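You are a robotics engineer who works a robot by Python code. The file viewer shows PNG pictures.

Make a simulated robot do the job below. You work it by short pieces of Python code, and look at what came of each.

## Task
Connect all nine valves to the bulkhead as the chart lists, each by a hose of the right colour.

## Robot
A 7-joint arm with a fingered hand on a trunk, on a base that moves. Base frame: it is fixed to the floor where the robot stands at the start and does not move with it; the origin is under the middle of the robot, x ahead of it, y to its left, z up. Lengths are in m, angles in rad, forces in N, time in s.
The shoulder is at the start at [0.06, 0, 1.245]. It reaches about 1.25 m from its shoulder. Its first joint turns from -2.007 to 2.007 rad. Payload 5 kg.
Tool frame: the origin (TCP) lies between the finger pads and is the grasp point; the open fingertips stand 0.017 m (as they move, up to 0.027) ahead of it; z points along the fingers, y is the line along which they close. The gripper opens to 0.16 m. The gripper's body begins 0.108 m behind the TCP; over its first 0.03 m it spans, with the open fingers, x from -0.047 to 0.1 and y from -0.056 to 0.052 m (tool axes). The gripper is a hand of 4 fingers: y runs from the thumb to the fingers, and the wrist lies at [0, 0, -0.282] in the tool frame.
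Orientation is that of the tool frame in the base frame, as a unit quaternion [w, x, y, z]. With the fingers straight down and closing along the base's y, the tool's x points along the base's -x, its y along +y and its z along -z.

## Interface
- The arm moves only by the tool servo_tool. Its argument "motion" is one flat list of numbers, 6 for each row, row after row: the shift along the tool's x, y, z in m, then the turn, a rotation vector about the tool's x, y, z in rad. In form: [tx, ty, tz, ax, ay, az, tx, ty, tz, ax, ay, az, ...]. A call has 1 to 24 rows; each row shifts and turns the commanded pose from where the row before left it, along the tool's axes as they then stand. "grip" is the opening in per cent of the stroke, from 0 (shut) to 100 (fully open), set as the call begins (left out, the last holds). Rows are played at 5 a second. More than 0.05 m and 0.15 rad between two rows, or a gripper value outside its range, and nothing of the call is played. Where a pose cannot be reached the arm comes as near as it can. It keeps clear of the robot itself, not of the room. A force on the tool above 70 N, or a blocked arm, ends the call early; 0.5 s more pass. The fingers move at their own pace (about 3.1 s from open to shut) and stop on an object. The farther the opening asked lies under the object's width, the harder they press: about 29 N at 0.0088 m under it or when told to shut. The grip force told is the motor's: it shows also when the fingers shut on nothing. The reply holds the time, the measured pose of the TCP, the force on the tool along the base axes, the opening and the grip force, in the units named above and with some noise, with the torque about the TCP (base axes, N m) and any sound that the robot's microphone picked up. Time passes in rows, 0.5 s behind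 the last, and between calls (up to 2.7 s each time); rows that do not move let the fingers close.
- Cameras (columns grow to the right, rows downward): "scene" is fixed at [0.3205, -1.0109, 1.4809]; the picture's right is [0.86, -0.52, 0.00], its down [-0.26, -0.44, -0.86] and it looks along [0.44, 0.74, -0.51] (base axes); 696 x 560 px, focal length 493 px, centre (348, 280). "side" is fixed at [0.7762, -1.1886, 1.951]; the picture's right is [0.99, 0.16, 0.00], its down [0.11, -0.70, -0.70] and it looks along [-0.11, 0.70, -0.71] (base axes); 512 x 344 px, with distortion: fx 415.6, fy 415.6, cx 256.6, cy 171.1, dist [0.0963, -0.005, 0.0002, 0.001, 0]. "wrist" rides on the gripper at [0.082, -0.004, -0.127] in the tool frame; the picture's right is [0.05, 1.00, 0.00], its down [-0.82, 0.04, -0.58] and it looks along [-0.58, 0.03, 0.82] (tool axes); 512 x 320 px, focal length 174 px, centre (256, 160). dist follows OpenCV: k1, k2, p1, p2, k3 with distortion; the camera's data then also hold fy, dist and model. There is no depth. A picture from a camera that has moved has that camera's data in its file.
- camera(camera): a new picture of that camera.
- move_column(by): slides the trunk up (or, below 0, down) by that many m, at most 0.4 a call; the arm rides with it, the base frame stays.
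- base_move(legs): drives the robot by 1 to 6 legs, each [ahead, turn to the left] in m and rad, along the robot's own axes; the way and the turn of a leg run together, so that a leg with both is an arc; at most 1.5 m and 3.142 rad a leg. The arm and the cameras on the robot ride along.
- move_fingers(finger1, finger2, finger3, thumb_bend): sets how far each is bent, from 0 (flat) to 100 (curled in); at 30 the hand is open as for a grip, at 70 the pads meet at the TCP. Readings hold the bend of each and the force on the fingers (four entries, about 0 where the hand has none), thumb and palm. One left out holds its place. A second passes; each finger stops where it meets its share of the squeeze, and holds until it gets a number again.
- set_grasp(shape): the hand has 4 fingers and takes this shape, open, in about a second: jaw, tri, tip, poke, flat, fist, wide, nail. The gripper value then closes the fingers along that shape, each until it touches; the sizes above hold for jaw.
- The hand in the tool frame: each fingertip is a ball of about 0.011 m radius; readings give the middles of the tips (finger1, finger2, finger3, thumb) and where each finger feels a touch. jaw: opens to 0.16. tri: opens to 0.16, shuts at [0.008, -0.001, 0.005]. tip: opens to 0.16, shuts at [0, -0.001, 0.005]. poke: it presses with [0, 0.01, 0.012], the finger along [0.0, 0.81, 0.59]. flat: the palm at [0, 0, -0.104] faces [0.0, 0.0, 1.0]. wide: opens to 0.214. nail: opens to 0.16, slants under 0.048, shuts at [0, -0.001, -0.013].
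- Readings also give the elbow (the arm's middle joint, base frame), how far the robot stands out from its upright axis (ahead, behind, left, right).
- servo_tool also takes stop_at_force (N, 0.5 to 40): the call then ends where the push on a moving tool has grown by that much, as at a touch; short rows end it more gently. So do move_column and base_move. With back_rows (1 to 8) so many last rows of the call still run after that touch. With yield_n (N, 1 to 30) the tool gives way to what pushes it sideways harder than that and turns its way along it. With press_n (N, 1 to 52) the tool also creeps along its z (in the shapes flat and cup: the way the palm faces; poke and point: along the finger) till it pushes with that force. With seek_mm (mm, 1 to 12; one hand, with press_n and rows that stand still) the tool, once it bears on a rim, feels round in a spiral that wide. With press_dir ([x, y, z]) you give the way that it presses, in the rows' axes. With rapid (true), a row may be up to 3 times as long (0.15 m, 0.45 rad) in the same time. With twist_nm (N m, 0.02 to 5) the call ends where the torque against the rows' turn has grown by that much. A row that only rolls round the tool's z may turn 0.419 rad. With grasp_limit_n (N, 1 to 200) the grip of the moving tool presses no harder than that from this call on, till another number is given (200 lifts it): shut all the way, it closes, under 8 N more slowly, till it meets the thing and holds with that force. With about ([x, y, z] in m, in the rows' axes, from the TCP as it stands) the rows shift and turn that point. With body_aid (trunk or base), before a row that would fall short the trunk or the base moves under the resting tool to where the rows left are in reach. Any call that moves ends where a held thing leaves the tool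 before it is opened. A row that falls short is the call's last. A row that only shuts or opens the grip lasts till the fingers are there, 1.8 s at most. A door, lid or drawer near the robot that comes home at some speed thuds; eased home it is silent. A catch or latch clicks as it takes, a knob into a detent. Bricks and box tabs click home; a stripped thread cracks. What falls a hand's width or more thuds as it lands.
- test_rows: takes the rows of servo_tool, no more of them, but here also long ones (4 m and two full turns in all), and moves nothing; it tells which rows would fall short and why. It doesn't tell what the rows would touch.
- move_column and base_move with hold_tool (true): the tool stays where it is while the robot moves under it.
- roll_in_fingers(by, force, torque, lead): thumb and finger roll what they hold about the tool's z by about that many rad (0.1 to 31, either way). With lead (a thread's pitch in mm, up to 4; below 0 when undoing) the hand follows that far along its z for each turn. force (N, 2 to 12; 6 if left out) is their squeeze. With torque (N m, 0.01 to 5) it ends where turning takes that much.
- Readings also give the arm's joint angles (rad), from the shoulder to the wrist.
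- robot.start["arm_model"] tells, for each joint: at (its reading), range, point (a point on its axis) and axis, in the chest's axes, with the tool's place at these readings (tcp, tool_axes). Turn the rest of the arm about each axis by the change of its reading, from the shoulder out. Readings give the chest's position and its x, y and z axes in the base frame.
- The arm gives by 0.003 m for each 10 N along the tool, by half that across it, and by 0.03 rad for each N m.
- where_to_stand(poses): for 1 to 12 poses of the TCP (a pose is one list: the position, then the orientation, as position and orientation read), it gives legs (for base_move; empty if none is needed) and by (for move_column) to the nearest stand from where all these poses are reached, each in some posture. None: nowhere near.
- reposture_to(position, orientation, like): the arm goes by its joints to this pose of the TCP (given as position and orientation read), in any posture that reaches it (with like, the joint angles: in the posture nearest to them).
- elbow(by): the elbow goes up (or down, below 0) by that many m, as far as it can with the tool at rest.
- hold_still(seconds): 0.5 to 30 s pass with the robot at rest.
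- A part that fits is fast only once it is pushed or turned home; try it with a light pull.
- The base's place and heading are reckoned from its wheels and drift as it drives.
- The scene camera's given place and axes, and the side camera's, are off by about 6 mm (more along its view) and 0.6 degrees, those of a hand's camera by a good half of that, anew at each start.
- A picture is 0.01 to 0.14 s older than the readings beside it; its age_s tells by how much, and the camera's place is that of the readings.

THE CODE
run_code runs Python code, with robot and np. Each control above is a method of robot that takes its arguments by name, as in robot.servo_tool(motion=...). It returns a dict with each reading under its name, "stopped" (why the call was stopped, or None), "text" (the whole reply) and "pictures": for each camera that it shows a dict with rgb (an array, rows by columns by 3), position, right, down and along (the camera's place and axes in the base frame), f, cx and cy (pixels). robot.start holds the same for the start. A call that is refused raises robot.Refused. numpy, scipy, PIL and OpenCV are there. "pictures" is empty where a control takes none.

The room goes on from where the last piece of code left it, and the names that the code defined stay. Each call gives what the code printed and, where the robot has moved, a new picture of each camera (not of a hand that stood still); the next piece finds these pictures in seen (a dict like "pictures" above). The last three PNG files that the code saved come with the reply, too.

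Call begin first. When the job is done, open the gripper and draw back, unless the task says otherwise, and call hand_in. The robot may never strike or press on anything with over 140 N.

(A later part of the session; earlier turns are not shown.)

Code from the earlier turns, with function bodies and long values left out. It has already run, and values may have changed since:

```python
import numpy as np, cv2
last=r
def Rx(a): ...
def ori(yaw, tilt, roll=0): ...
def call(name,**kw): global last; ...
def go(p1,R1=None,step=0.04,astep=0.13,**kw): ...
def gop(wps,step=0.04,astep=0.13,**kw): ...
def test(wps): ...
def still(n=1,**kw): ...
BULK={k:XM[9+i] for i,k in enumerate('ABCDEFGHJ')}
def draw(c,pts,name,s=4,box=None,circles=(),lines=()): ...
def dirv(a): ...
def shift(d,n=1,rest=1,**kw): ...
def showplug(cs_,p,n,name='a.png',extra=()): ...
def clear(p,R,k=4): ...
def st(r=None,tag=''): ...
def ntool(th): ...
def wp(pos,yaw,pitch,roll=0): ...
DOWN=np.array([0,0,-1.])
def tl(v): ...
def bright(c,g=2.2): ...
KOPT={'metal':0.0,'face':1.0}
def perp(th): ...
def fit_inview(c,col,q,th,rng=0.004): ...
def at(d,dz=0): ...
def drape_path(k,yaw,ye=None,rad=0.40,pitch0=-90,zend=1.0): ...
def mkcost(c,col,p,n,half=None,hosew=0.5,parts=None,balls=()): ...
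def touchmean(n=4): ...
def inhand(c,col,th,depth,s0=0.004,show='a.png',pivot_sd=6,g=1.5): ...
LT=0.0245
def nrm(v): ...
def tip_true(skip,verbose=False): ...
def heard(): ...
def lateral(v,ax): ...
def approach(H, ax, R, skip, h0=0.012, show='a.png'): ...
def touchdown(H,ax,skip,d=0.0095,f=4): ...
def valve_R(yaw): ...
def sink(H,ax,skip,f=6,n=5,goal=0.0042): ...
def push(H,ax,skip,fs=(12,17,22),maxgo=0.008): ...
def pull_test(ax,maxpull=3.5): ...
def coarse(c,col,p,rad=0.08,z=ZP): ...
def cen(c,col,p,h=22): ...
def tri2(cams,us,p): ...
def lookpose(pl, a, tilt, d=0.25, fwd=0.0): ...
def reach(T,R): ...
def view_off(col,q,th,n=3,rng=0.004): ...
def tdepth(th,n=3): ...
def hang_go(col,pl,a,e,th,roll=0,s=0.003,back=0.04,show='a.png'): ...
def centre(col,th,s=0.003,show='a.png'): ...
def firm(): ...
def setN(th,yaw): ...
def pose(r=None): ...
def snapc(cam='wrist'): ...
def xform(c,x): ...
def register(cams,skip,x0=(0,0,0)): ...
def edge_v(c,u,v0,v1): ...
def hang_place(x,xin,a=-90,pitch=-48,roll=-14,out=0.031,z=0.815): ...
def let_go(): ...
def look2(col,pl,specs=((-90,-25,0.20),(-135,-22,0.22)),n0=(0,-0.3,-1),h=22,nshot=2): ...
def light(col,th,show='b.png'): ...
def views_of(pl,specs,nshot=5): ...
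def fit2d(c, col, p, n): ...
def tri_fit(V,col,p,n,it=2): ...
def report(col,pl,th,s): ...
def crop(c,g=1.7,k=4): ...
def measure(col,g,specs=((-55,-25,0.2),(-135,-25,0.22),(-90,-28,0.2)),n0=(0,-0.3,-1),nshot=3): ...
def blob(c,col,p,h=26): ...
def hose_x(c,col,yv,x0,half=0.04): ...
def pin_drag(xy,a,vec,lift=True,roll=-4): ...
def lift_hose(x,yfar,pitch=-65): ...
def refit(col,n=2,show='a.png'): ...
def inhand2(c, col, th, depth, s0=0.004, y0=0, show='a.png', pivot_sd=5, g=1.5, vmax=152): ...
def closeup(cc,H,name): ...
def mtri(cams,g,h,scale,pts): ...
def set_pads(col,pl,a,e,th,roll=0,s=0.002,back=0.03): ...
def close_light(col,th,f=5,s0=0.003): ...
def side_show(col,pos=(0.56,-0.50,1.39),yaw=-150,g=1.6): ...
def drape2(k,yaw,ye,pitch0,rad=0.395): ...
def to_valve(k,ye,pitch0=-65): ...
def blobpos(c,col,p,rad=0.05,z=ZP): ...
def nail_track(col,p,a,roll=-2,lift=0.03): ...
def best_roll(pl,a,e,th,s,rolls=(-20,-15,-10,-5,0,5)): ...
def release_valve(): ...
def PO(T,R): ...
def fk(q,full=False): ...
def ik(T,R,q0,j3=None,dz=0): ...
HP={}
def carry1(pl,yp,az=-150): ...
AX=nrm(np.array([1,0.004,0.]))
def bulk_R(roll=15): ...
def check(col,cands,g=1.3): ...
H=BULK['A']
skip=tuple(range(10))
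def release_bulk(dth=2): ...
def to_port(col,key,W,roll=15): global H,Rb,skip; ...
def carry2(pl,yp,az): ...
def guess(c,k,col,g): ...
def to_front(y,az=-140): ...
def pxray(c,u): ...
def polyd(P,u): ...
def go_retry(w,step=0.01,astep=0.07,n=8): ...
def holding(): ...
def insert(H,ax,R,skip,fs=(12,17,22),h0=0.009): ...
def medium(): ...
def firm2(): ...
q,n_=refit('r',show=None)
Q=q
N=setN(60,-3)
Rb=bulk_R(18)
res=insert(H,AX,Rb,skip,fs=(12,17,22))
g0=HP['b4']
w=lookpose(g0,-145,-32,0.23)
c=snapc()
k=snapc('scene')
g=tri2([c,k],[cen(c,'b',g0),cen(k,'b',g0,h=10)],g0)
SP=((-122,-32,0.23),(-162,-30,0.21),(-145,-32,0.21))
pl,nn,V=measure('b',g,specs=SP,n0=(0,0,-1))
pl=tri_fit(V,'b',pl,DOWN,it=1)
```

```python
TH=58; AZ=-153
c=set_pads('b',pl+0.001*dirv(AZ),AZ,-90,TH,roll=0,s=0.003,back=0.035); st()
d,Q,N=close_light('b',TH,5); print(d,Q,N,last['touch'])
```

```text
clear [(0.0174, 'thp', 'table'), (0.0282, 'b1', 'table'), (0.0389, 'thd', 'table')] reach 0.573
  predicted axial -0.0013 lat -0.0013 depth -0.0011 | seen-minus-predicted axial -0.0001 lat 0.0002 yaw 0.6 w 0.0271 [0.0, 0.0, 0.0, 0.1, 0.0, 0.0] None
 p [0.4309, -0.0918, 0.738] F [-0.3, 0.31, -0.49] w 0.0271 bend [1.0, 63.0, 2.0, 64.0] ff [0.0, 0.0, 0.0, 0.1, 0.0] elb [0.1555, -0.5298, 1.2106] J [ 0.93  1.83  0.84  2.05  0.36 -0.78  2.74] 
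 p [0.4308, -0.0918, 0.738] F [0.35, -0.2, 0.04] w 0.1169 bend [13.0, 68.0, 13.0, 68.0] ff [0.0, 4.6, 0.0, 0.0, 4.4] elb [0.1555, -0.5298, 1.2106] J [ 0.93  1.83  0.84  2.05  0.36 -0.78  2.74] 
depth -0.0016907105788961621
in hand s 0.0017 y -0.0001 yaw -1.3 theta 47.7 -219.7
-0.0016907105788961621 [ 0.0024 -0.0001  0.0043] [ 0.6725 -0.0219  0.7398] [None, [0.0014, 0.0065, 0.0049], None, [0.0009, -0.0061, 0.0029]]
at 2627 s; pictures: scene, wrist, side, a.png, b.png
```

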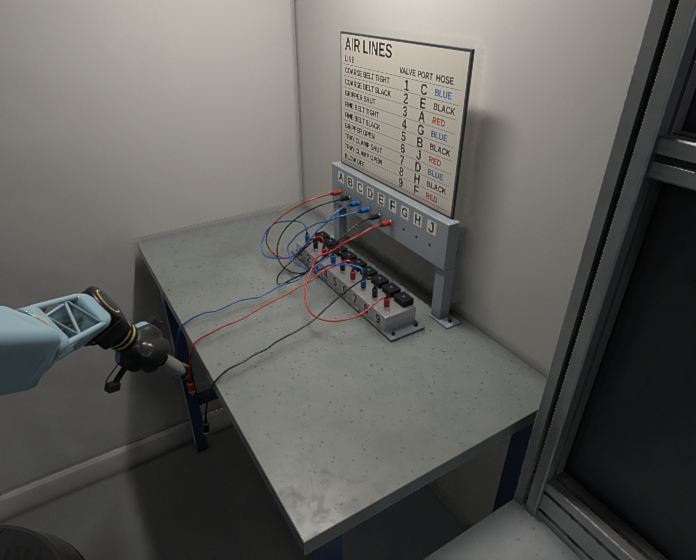

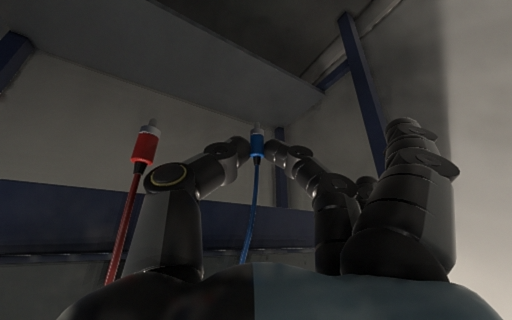

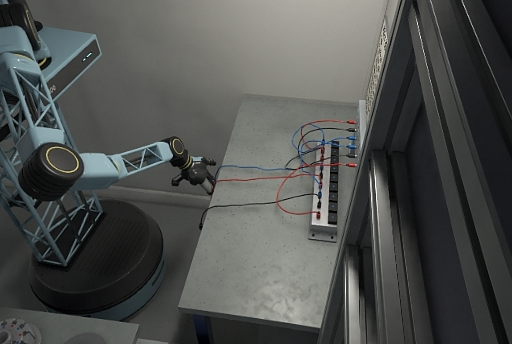

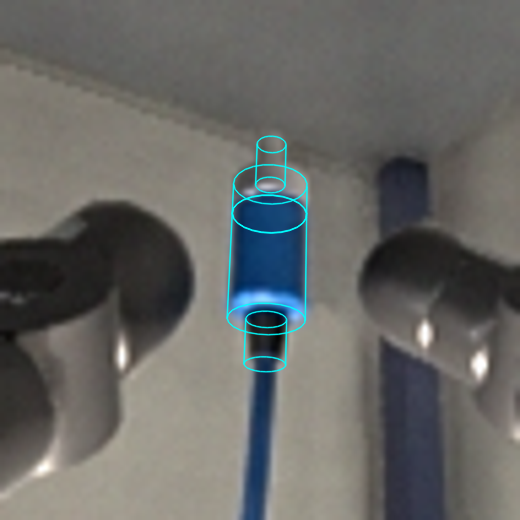

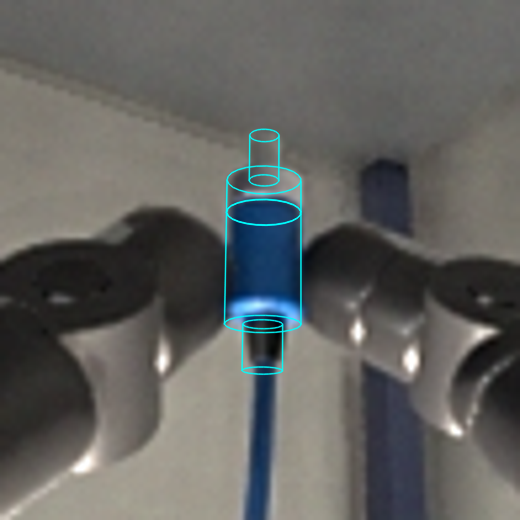

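```python
medium(); N=setN(TH,0)
W=[wp((pl[0]-0.02,pl[1]+0.002,pl[2]+0.015),AZ+3,-88),wp((0.405,pl[1],0.86),AZ+8,-75),wp((0.46,-0.11,0.96),-138,-55),wp((0.54,-0.17,1.03),-110,-40),wp((0.63,-0.23,1.075),-50,-25),wp((0.72,-0.245,1.085),0,-10)]
print(test(W).split('\n')[0],min(clear(*w,1) for w in W))
gop(W,step=0.016,astep=0.1); still(2); st()
k=snapc('scene'); draw(bright(k,1.5),[],'a.png',4.5,(200,150,440,360))
```

```text
medium p [0.4309, -0.0918, 0.738] F [-0.09, 0.3, -0.79] w 0.1199 bend [10.0, 68.0, 11.0, 68.0] ff [0.1, 10.3, 0.1, 0.1, 10.0] elb [0.1555, -0.5298, 1.2106] J [ 0.93  1.83  0.84  2.05  0.36 -0.78  2.74] 
every row is in reach [(0.0245, 'thp', 'table')]
 p [0.7152, -0.2359, 1.0857] F [0.21, 0.15, -0.4] w 0.1198 bend [10.0, 68.0, 11.0, 68.0] ff [0.0, 10.2, 0.0, 0.1, 10.0] elb [0.2156, -0.4664, 1.5501] J [ 0.76  1.15  0.96  1.87  0.68 -0.6   0.15]
at 2642 s; pictures: scene, wrist, side, a.png
```

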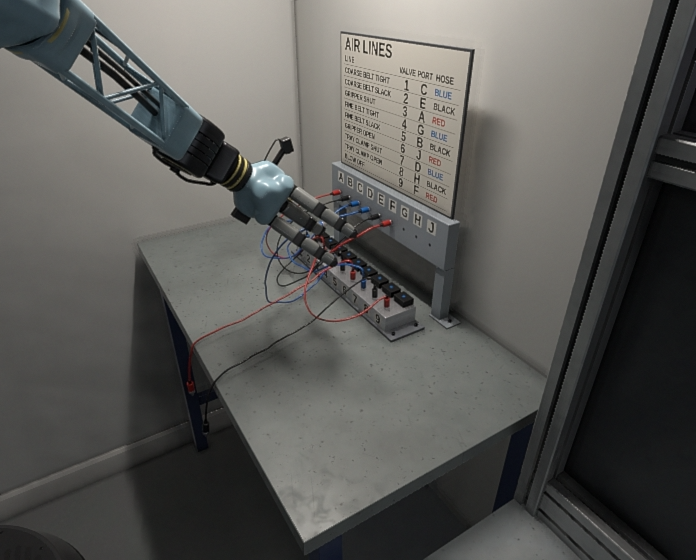

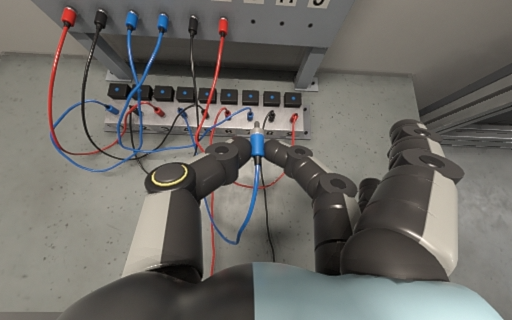

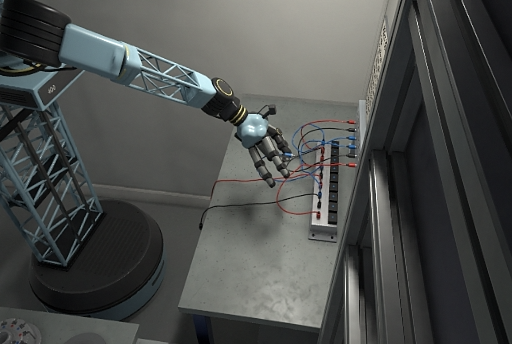

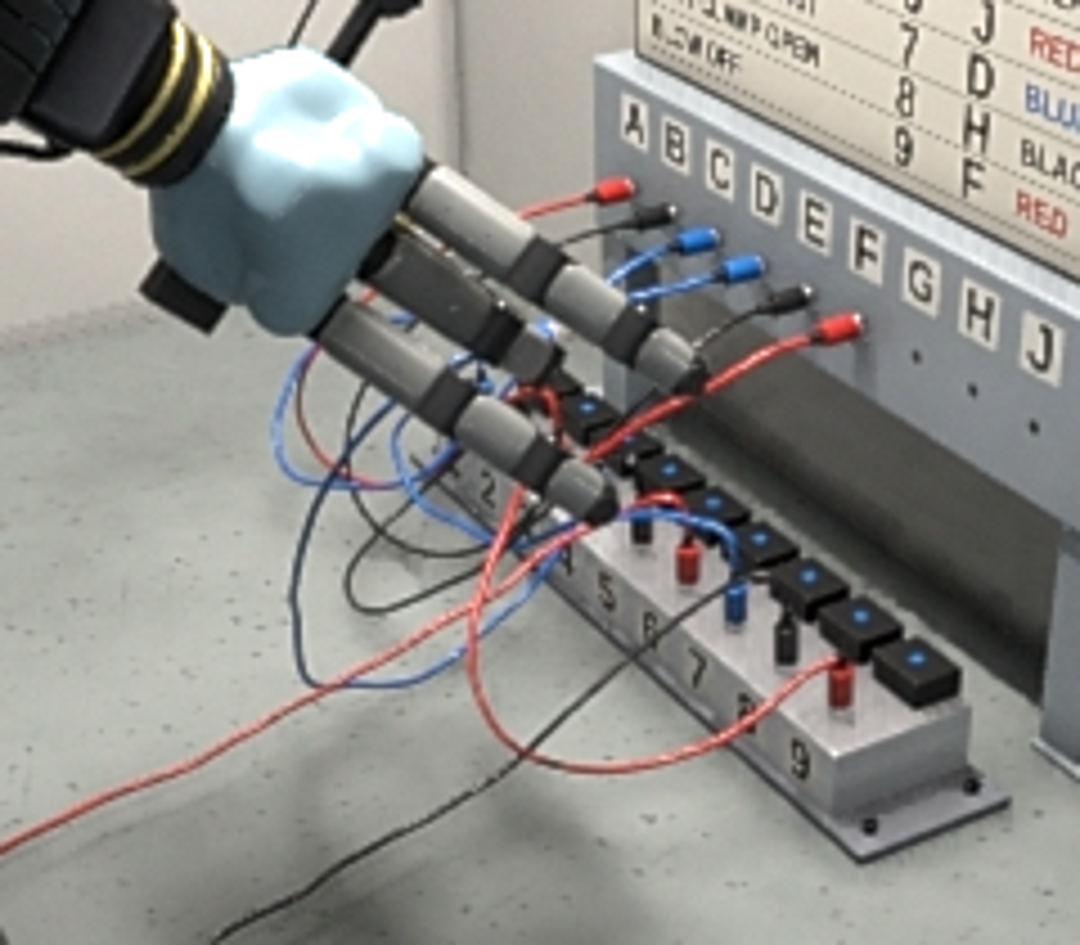

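```python
def to_port(col,key,W,roll=18):
    global H,Rb,skip
    H=BULK[key]; Rb=bulk_R(roll); skip=tuple(range(10+'ABCDEFGHJ'.index(key)))
    T=H-AX*0.013-Rb@(Q+LT*N); print(clear(T+AX*0.022,Rb,3),reach(T,Rb))
    W2=list(W)+[(T-AX*0.06+[0,0,0.03],Rb),(T-AX*0.02,Rb)]; t=test(W2+[(T+AX*0.025,Rb)]).split('\n')[0]; print(t)
    if 'every' not in t: return None,None
    gop(W2,step=0.016,astep=0.1); firm2(); go(T,Rb,step=0.01,stop_at_force=3); still(1); st()
    q,n_=refit(col,show='b.png'); check(col,[(Q,N),(q,n_)])
    tp,cc=tip_true(skip,verbose=True); print(tp-H); tp,cc=tip_true(skip[:-1],verbose=True); print(tp-H); return q,n_
q,n_=to_port('b','G',[])
```

```text
[(0.0038, 'th', 'bulk'), (0.0039, 'f2', 'bulk'), (0.0054, 'f1', 'bulk')] 0.8194424603315715
every row is in reach
firm p [0.8816, -0.2257, 1.0232] F [-0.29, -0.02, -0.3] w 0.13 bend [0.0, 68.0, 0.0, 68.0] ff [0.1, 12.0, 0.0, 0.1, 11.9] elb [0.266, -0.4597, 1.3632] J [ 0.67  1.55  1.1   1.36  0.43 -0.33  0.24] 
 p [0.9002, -0.2242, 1.0227] F [0.69, 0.2, 0.03] w 0.13 bend [0.0, 68.0, 0.0, 68.0] ff [0.0, 12.0, 0.0, 0.1, 11.8] elb [0.2844, -0.4449, 1.3609] J [ 0.63  1.54  1.08  1.29  0.46 -0.3   0.24] 
in hand s 0.0026 y 0.0007 yaw -3.6 theta 51.1 -190.2
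in hand s 0.0025 y 0.0007 yaw -3.5 theta 51.5 -190.5
depth -0.0017198073882485818 [0.0029 0.0007 0.0051] [ 0.6234 -0.062   0.7795]
locate err [-0.0001  0.0008  0.      0.0005  0.0012 -0.    ] [(16, 0.1), (17, 0.0), (22, 0.1), (23, 0.0), (24, 0.1)]
[-0.0125  0.0026  0.0017]
locate err [-0.0001  0.0008  0.      0.0008  0.0013  0.0001] [(15, 0.0), (16, 0.0), (17, 0.0), (22, 0.1), (23, 0.0), (24, 0.1)]
[-0.0124  0.0025  0.0017]
at 2649 s; pictures: scene, wrist, side, b.png, a.png
```

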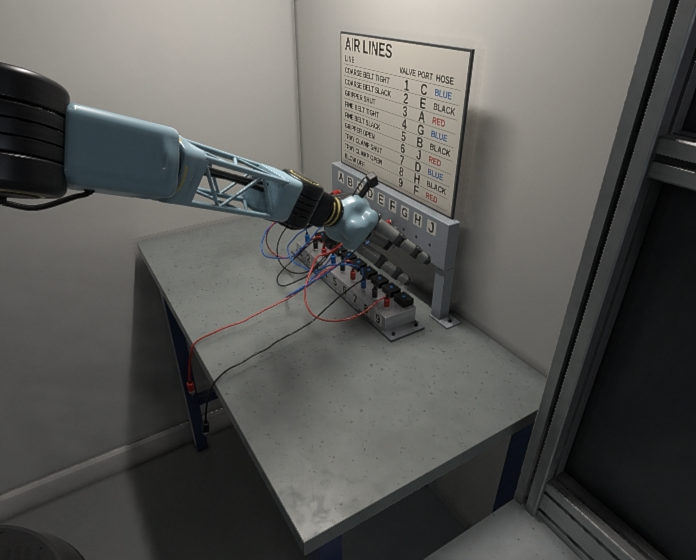

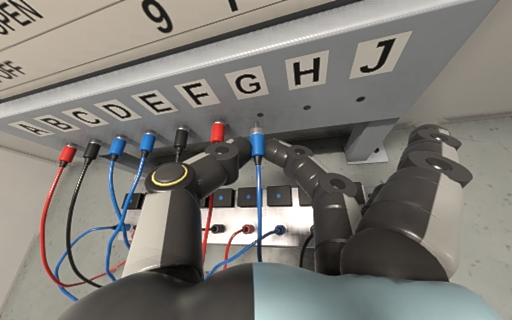

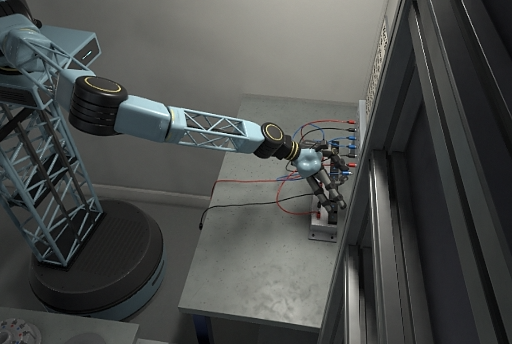

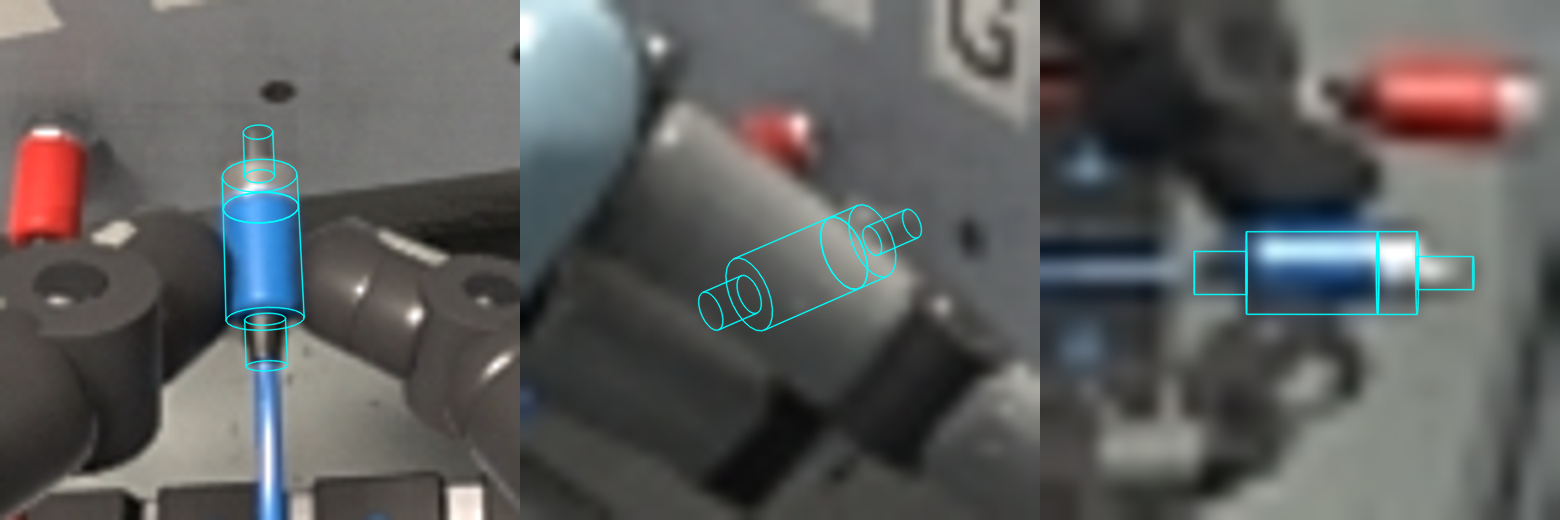

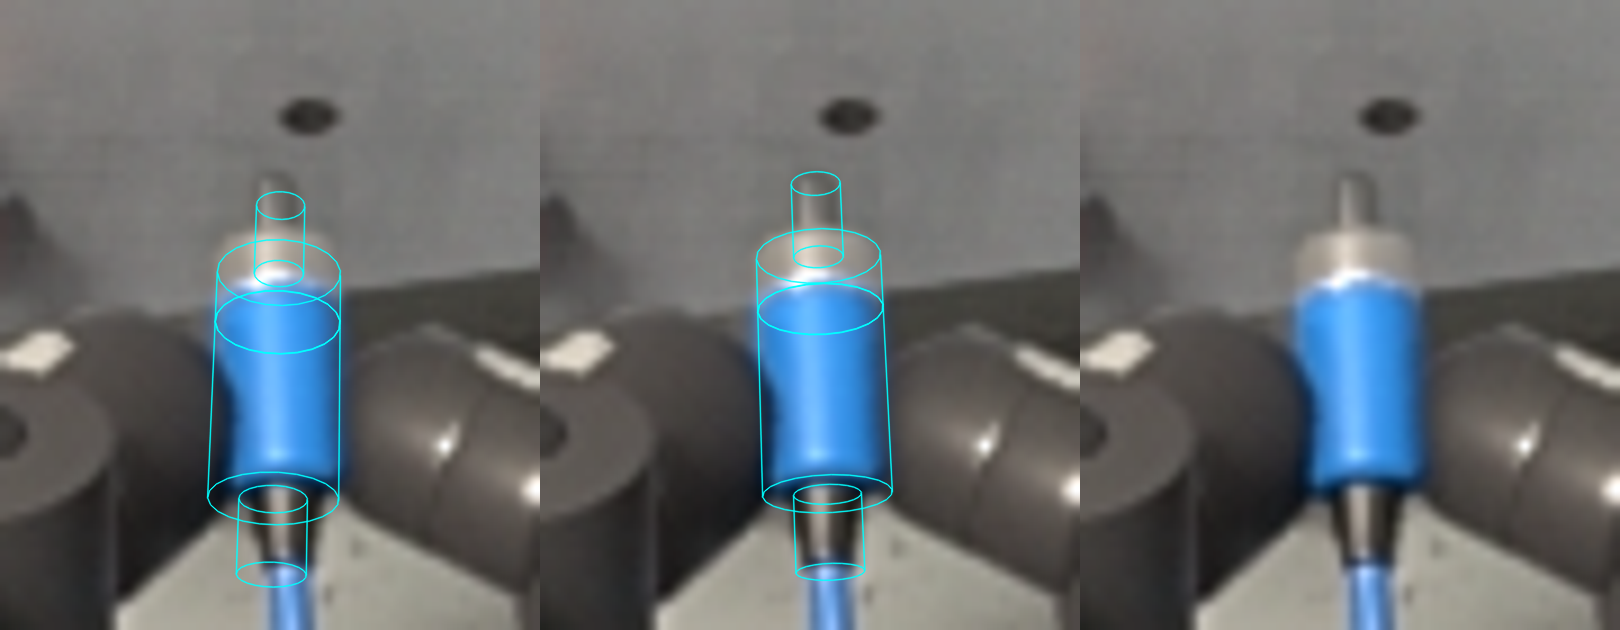

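```python
Q=q; N=setN(53,-3.4); Rb=bulk_R(18)
res=insert(H,AX,Rb,skip,fs=(12,16,19)); print(res)
if res: release_bulk(1)
```

```text
locate err [-0.0004  0.0002 -0.0001 -0.0024  0.0005 -0.0004] [(16, 0.1), (17, 0.0), (22, 0.1), (23, 0.1), (24, 0.1)]
  gap 0.0085 lateral [-0.      0.0029  0.0007]
  gap 0.0062 lateral [ 0.     -0.0007  0.0001]
  gap 0.0032 lateral [ 0.     -0.      0.0001]
STOPPED stopped in row 7: the force on the tool changed by as much as was asked; the commanded pose now lies on the row's line, as far along as the tool got
  depth 0.0019 lateral [-0.      0.0003 -0.    ] F [-1.5, -0.81, -1.06]
  depth 0.0022 lat [-0.      0.0005 -0.0002] F [-4.22 -0.49 -0.53] ff 13.0 False
  push 12 gone 0.0040 [-9.9, -0.4, -0.7] ff 14.0 12.6  
  push 16 gone 0.0083 [-9.4, 0.6, -1.4] ff 13.9 13.0 SNAP 
True depth 0.009214404112100293 [-0.      0.0004 -0.0004] [None, [0.0016, 0.0085, 0.0054], None, [0.0007, -0.0051, 0.0028]]
  pull (push N, back m): [(2.2, 0.0006), (-3.2, 0.0014), (-3.9, 0.0016)] HELD
True
  open [0.0, 0.0, 0.0, 0.0, 0.0, 0.0] [0.2, 0.0, 0.1] None False
 p [0.8014, -0.2434, 1.1339] F [0.0, 0.3, 0.8] w 0.1344 bend [0.0, 62.0, 0.0, 67.0] ff [0.0, 0.0, 0.0, 0.0, 0.0] elb [0.2254, -0.4756, 1.5298] J [ 0.76  1.23  1.    1.64  0.7  -0.35  0.3 ]
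at 2668 s; pictures: scene, wrist, side, a.png, b.png, c.png
```

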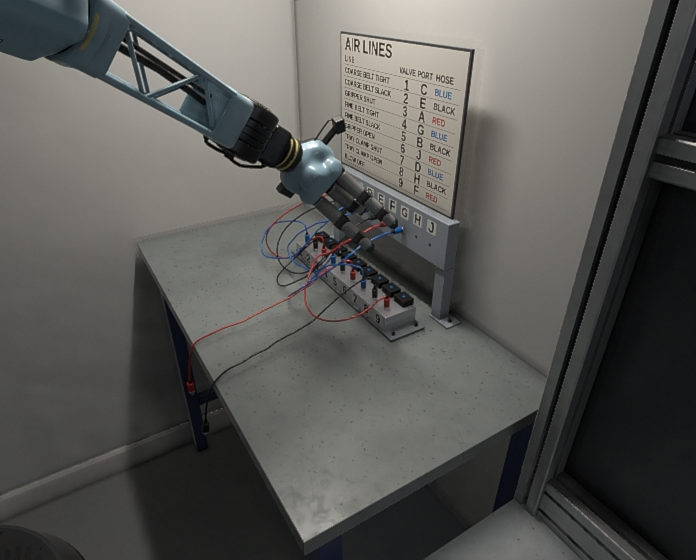

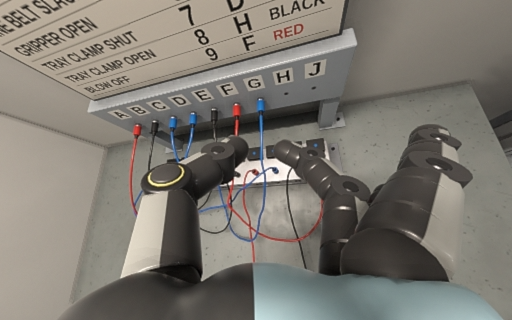

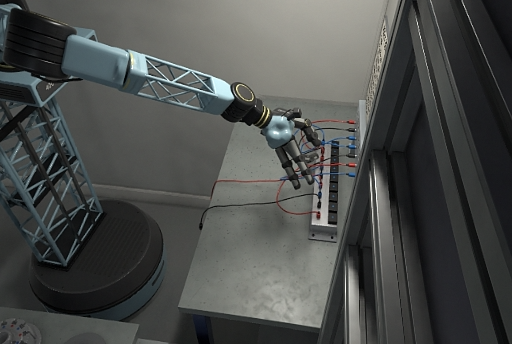

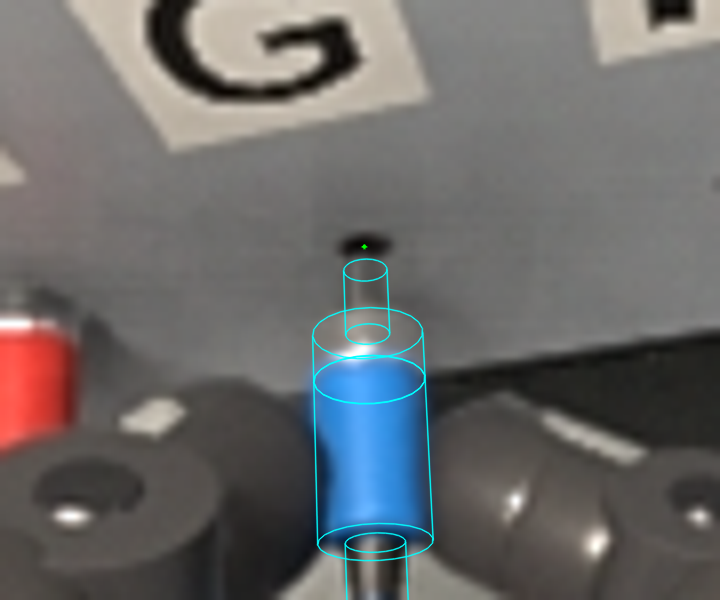

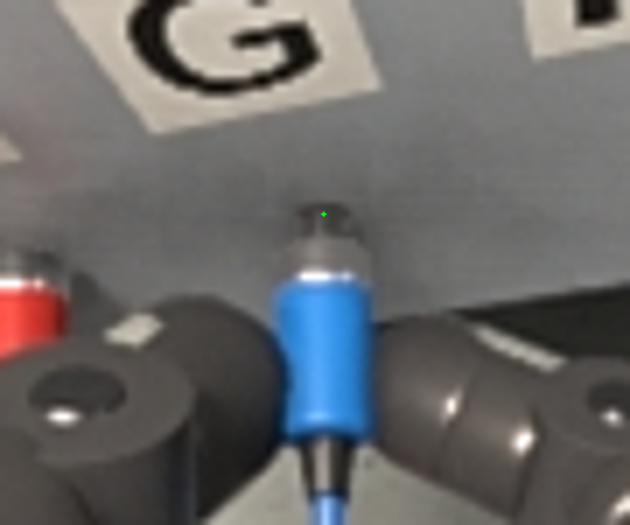

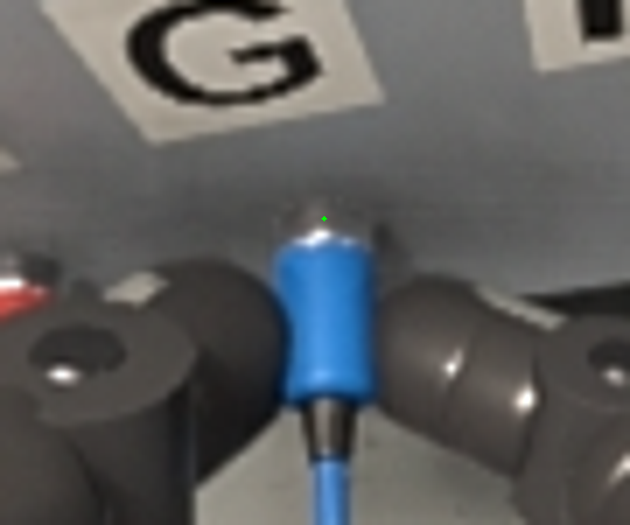

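```python
go(np.array([0.68,-0.28,1.17]),ori(0,25)); call('set_grasp',shape='tip'); still(3,grip=17)
to_front(-0.31,-150)
KOPT.update(metal=1,face=-0.2,hose=0)
g0=np.array([0.434,-0.315,0.765]); w=lookpose(g0,-155,-32,0.23); go(*w,step=0.025); still(3); c=snapc(); k=snapc('scene'); guess(c,k,'k',g0); st()
```

```text
every row is in reach
 p [0.4419, -0.3039, 1.0474] F [-0.5, -0.1, 0.6] w 0.0282 bend [2.0, 63.0, 1.0, 63.0] ff [0.1, 0.0, 0.0, 0.0, 0.1] elb [0.1004, -0.5335, 1.5907] J [ 1.05  1.06  1.06  2.02  2.   -0.81  0.92] 
 p [0.3706, -0.3241, 0.8794] F [-0.2, 0.9, 0.4] w 0.0284 bend [2.0, 63.0, 1.0, 63.0] ff [0.0, 0.0, 0.1, 0.1, 0.1] elb [0.009, -0.6221, 1.4414] J [ 1.29  1.36  0.83  2.21  0.87 -0.42  2.25] 
 p [0.3939, -0.3334, 0.8401] F [-0.13, 0.11, -0.27] w 0.0284 bend [2.0, 63.0, 1.0, 63.0] ff [0.1, 0.0, 0.0, 0.1, 0.0] elb [-0.0184, -0.6362, 1.3646] J [ 1.35  1.52  0.85  2.14  0.75 -0.46  2.29]
at 2683 s; pictures: scene, wrist, side, a.png
```

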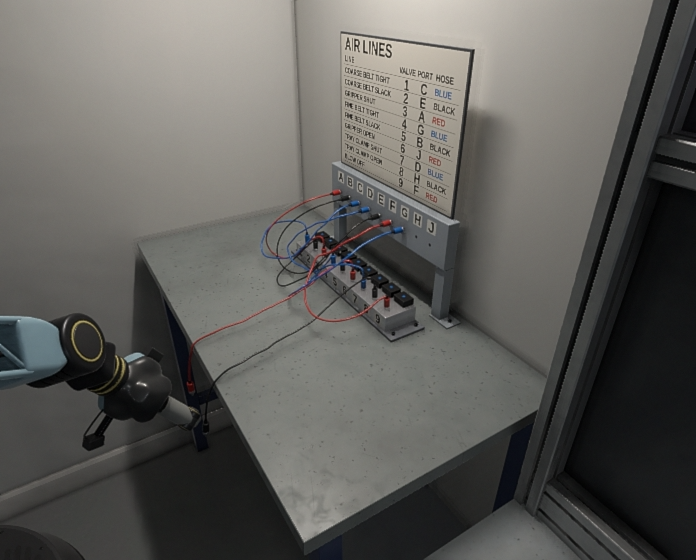

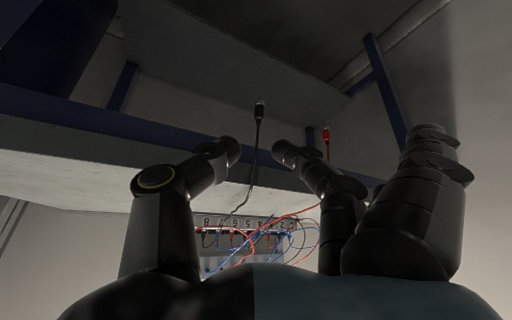

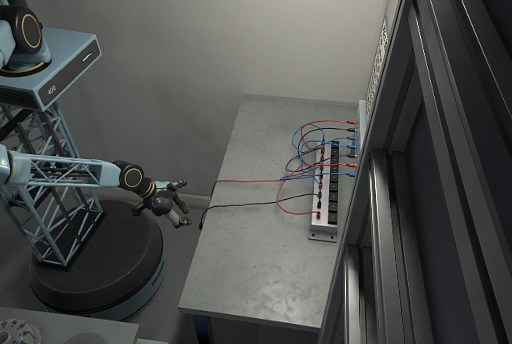

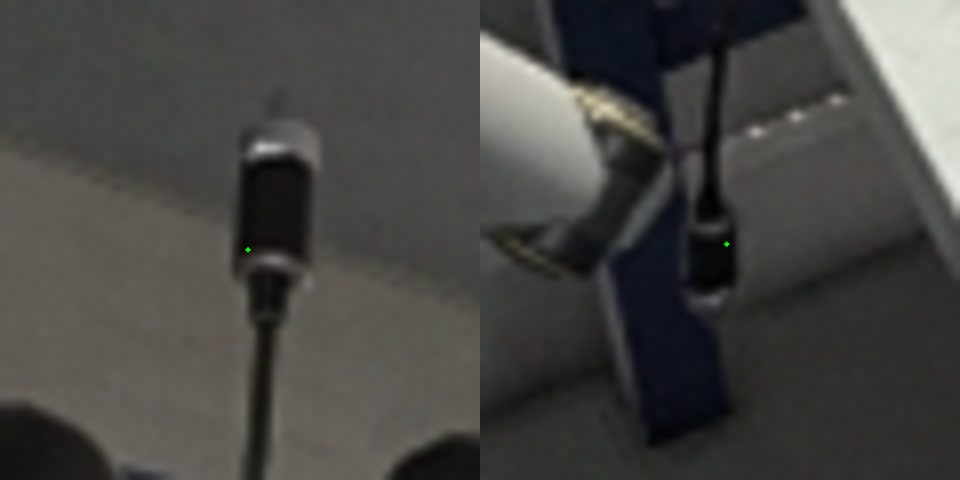

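```python
call('elbow',by=-0.1)
g,e=mtri([c,k],g0,30,8,[(275,220),(232,255)]); print(g,e)
SP=((-132,-32,0.23),(-175,-30,0.21),(-155,-32,0.21))
pl,nn,V=measure('k',g,specs=SP,n0=(0,0,-1)); st()
pl=tri_fit(V,'k',pl,DOWN,it=1); showplug([bright(v[0],1.8) for v in V],pl,DOWN,'c.png')
TH=58; AZ=-158
assert np.linalg.norm(pl-g)<0.008
c=set_pads('k',pl+0.0015*dirv(AZ),AZ,-90,TH,roll=0,s=0.004,back=0.035); st()
d,Q,N=close_light('k',TH,5); print(d,Q,N,last['touch'])
```

```text
[ 0.4307 -0.3118  0.76  ] 0.03433500153278146
view -132 -32 d 0.23 err [-0.0001 -0.0004  0.0002]
view -175 -30 d 0.21 err [-0.0021  0.0002 -0.0003]
view -155 -32 d 0.21 err [ 0.0027  0.0008 -0.0004]
   sd [0.     0.0001]
   sd [0. 0.]
   sd [0. 0.]
tri [ 0.432  -0.3128  0.7609] res [0.0003 0.001  0.0008]
   sd [0. 0.]
   sd [0. 0.]
   sd [0.0001 0.0001]
tri [ 0.4315 -0.3129  0.7614] res [0.0004 0.001  0.0007]
[ 0.4315 -0.3129  0.7614] [-0.0162  0.0778 -0.9968] az 101.8 el -85.4
 p [0.4068, -0.3196, 0.8213] F [0.33, 0.28, 0.38] w 0.0284 bend [2.0, 63.0, 1.0, 63.0] ff [0.0, 0.0, 0.0, 0.1, 0.0] elb [-0.0676, -0.6341, 1.2563] J [ 1.45  1.72  0.99  2.12  0.83 -0.66  2.04] 
   sd [0.0001 0.0001]
   sd [0. 0.]
   sd [0. 0.]
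tri [ 0.432  -0.3129  0.7609] res [0.0004 0.001  0.0007]
clear [(0.0203, 'thp', 'table'), (0.0206, 'thd', 'table'), (0.024, 'thm', 'table')] reach 0.582
  predicted axial 0.0000 lat -0.0004 depth 0.0010 | seen-minus-predicted axial -0.0010 lat 0.0006 yaw 4.3 w 0.0284 [0.0, 0.1, 0.0, 0.1, 0.1, 0.0] None
 p [0.4289, -0.3087, 0.7692] F [0.0, 0.04, 0.49] w 0.0284 bend [2.0, 63.0, 1.0, 63.0] ff [0.0, 0.1, 0.0, 0.1, 0.1] elb [-0.0491, -0.6193, 1.1996] J [ 1.4   1.84  0.97  2.02  0.75 -0.68  2.08] 
 p [0.4288, -0.3086, 0.7692] F [-0.18, 0.15, -0.22] w 0.1181 bend [13.0, 68.0, 13.0, 67.0] ff [0.1, 4.2, 0.1, 0.0, 4.0] elb [-0.0491, -0.6193, 1.1996] J [ 1.4   1.84  0.97  2.02  0.75 -0.68  2.08] 
depth 0.0017607476720996765
in hand s 0.0037 y -0.0002 yaw 2.6 theta 62.1 -101.3
0.0017607476720996765 [ 0.0002 -0.0002  0.0083] [0.4674 0.0451 0.8829] [None, [0.0002, 0.0064, 0.0059], None, [-0.002, -0.0071, 0.0053]]
at 2698 s; pictures: scene, wrist, side, c.png, a.png, b.png
```

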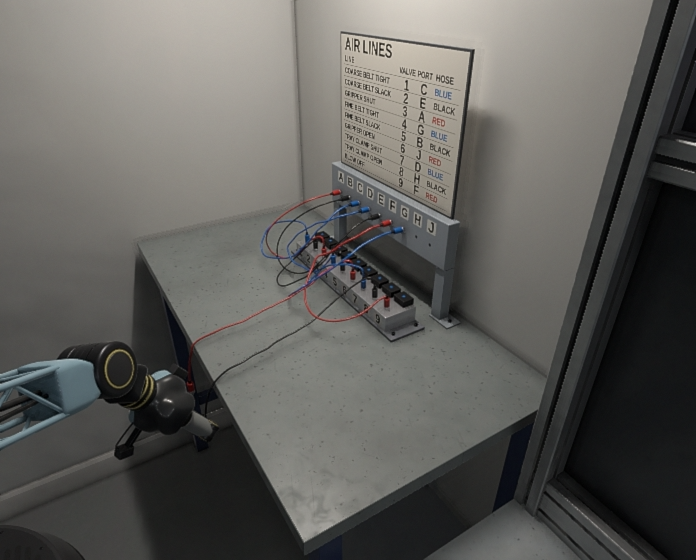

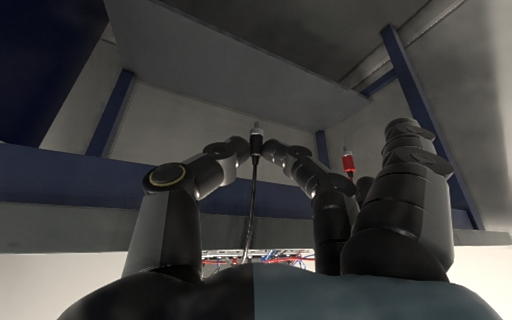

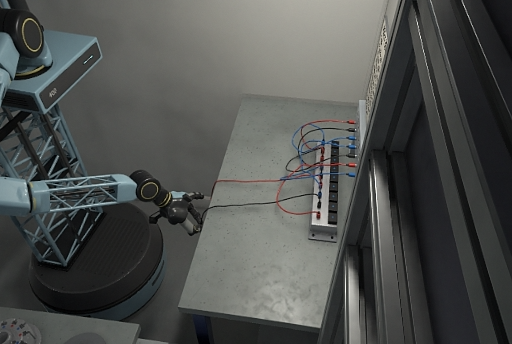

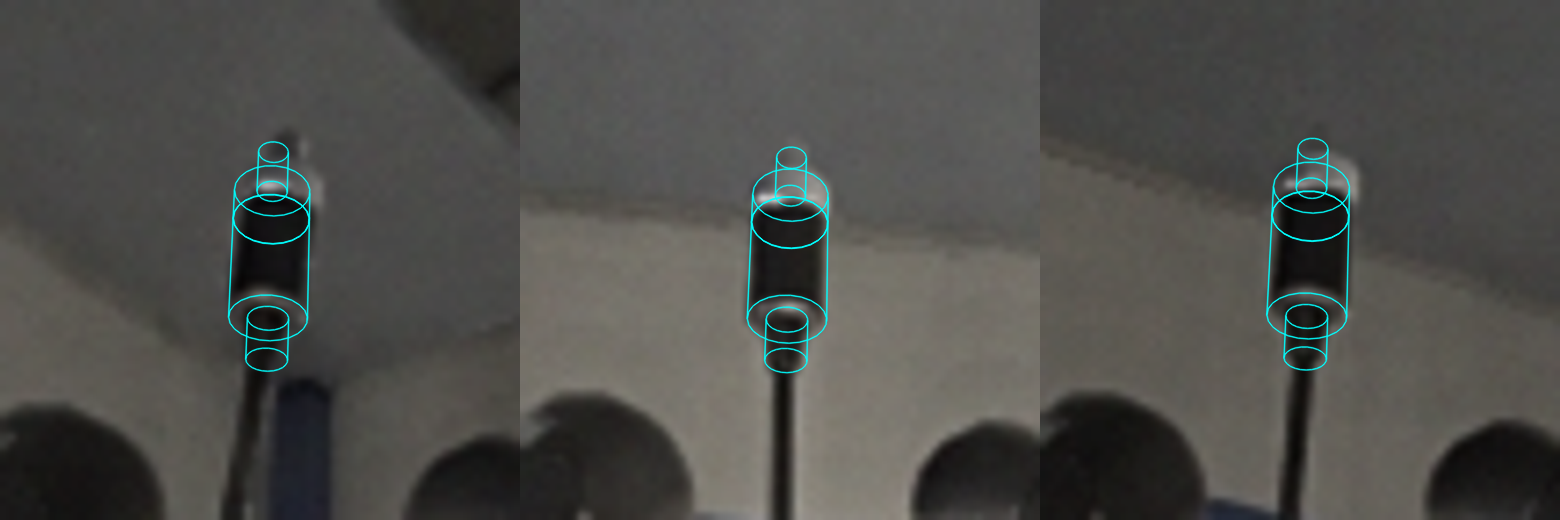

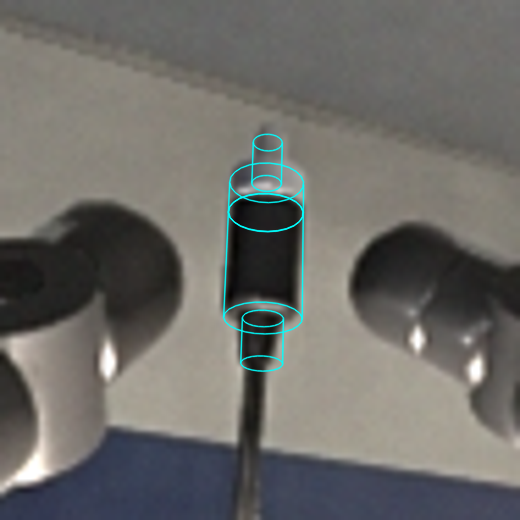

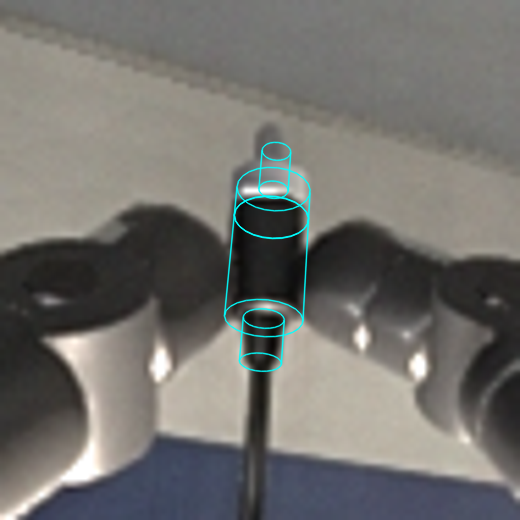

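```python
def reseat(col,d,want=-0.0005,ds=0.0):
    call('move_fingers',finger2=65,thumb_bend=64); R=pose()[1]
    shift(R@perp(TH)*(d-want)-R@ntool(TH)*ds,n=2,rest=3); return close_light(col,TH,5)
d,Q,N=reseat('k',d); print(d,Q,N,last['touch'])
```

```text
p [0.4321, -0.3083, 0.771] F [-0.11, -0.07, -0.05] w 0.1193 bend [11.0, 68.0, 5.0, 67.0] ff [0.1, 5.0, 0.0, 0.0, 5.2] elb [-0.0453, -0.6157, 1.2019] J [ 1.4   1.84  0.98  2.02  0.75 -0.68  2.08] 
depth -0.0015449340310516244
in hand s 0.0041 y -0.0005 yaw 1.8 theta 60.7 -101.7
-0.0015449340310516244 [ 0.0034 -0.0005  0.0071] [0.4887 0.0306 0.8719] [None, [0.0006, 0.0056, 0.0053], None, [0.0001, -0.007, 0.0038]]
at 2704 s; pictures: scene, wrist, side, b.png
```

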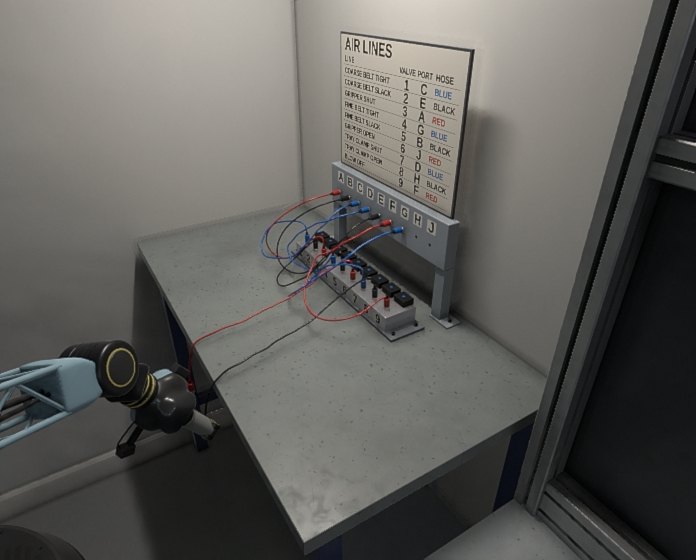

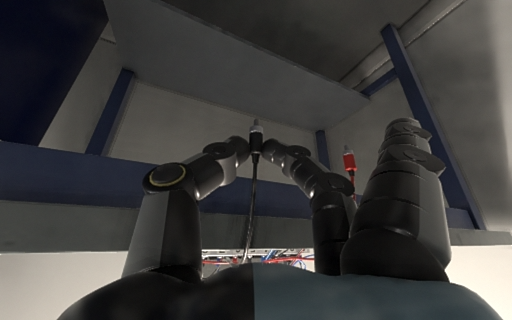

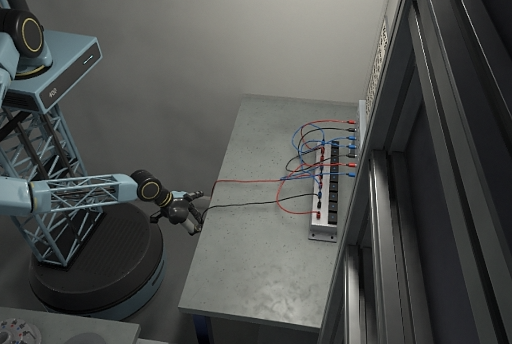

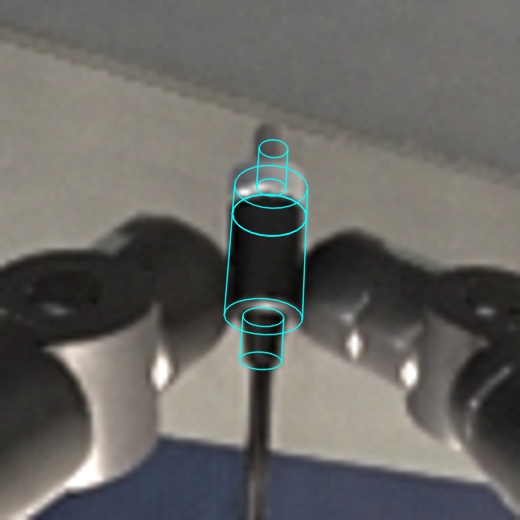

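```python
medium(); N=setN(53,0); TH=53
W=[wp((pl[0]-0.02,pl[1],pl[2]+0.015),AZ+3,-85),wp((0.405,pl[1],0.86),AZ+8,-72),wp((0.46,-0.32,0.96),-140,-55),wp((0.54,-0.33,1.03),-110,-40),wp((0.63,-0.32,1.075),-50,-25),wp((0.72,-0.29,1.085),0,-10)]
print(test(W).split('\n')[0],min(clear(*w,1) for w in W))
gop(W,step=0.016,astep=0.1); still(2); st()
k=snapc('scene'); draw(bright(k,1.5),[],'a.png',4.5,(220,170,460,380))
```

```text
medium p [0.4322, -0.3083, 0.7709] F [0.03, 0.15, 0.23] w 0.1202 bend [11.0, 69.0, 10.0, 67.0] ff [0.1, 10.8, 0.1, 0.1, 11.1] elb [-0.0453, -0.6157, 1.2019] J [ 1.4   1.84  0.98  2.02  0.75 -0.68  2.08] 
every row is in reach [(0.0307, 'thm', 'table')]
 p [0.7138, -0.2856, 1.0856] F [0.04, -0.27, -0.11] w 0.1202 bend [11.0, 69.0, 10.0, 67.0] ff [0.0, 10.6, 0.1, 0.0, 10.7] elb [0.1859, -0.5076, 1.5215] J [ 0.86  1.21  1.08  1.8   0.97 -0.6  -0.24]
at 2719 s; pictures: scene, wrist, side, a.png
```

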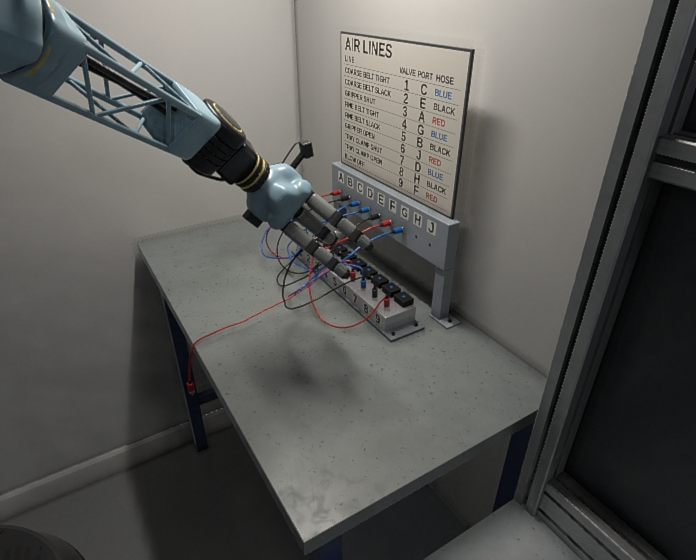

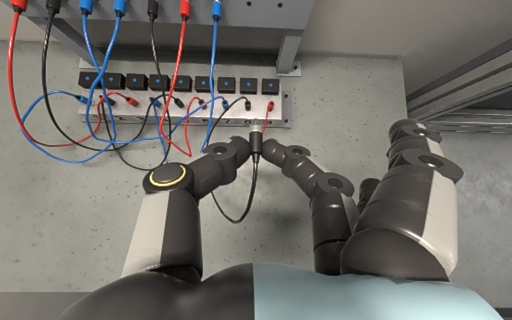

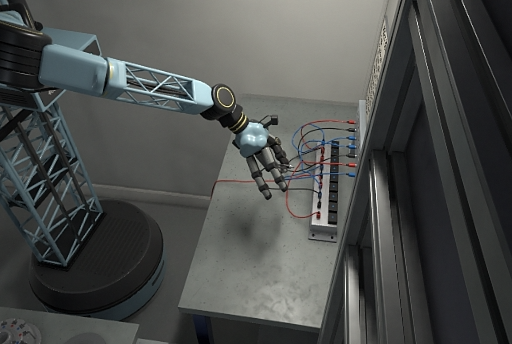

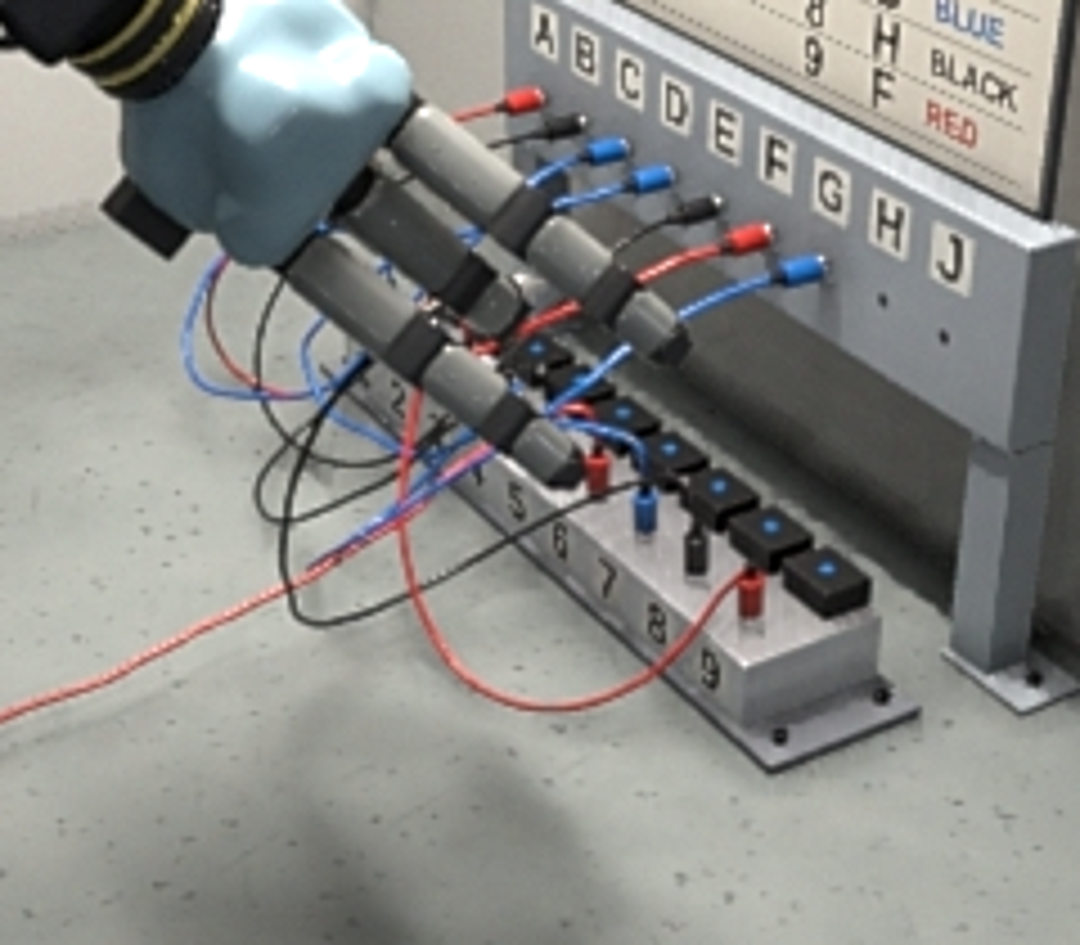

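```python
KOPT.update(metal=0,face=0.9,hose=0.5)
q,n_=to_port('k','H',[])
```

```text
[(0.0065, 'th', 'bulk'), (0.0067, 'f2', 'bulk'), (0.0153, 'thm', 'bulk')] 0.8347450613968451
every row is in reach
firm p [0.8792, -0.2686, 1.0242] F [-0.25, -0.23, -0.61] w 0.1307 bend [1.0, 69.0, 0.0, 68.0] ff [0.0, 25.9, 0.1, 0.0, 25.4] elb [0.2604, -0.4712, 1.3798] J [ 0.7   1.5   1.08  1.3   0.94 -0.24 -0.24] 
 p [0.8979, -0.2694, 1.0224] F [-0.18, 0.15, 0.05] w 0.1308 bend [1.0, 69.0, 0.0, 68.0] ff [0.1, 25.8, 0.1, 0.0, 25.3] elb [0.2749, -0.4471, 1.3928] J [ 0.64  1.48  1.    1.23  1.05 -0.19 -0.26] 
in hand s 0.0038 y -0.0001 yaw -1.8 theta 52.2 -55.9
in hand s 0.0037 y -0.0000 yaw -1.8 theta 52.6 -56.3
depth -0.0026191547200505915 [ 0.0044 -0.      0.0056] [ 0.6103 -0.0312  0.7916]
locate err [ 0.0008  0.001   0.0011 -0.0012  0.0005 -0.0017] [(17, 0.1), (18, 0.0), (19, 0.0), (23, 0.1), (24, 0.1), (25, 0.1)]
[-0.0131  0.0016  0.    ]
locate err [ 0.0006  0.0011  0.0013 -0.0018 -0.0003 -0.0018] [(16, 0.1), (17, 0.1), (18, 0.0), (19, 0.0), (23, 0.1), (24, 0.1), (25, 0.1)]
[-0.0132  0.0017  0.0002]
at 2727 s; pictures: scene, wrist, side, b.png, a.png
```

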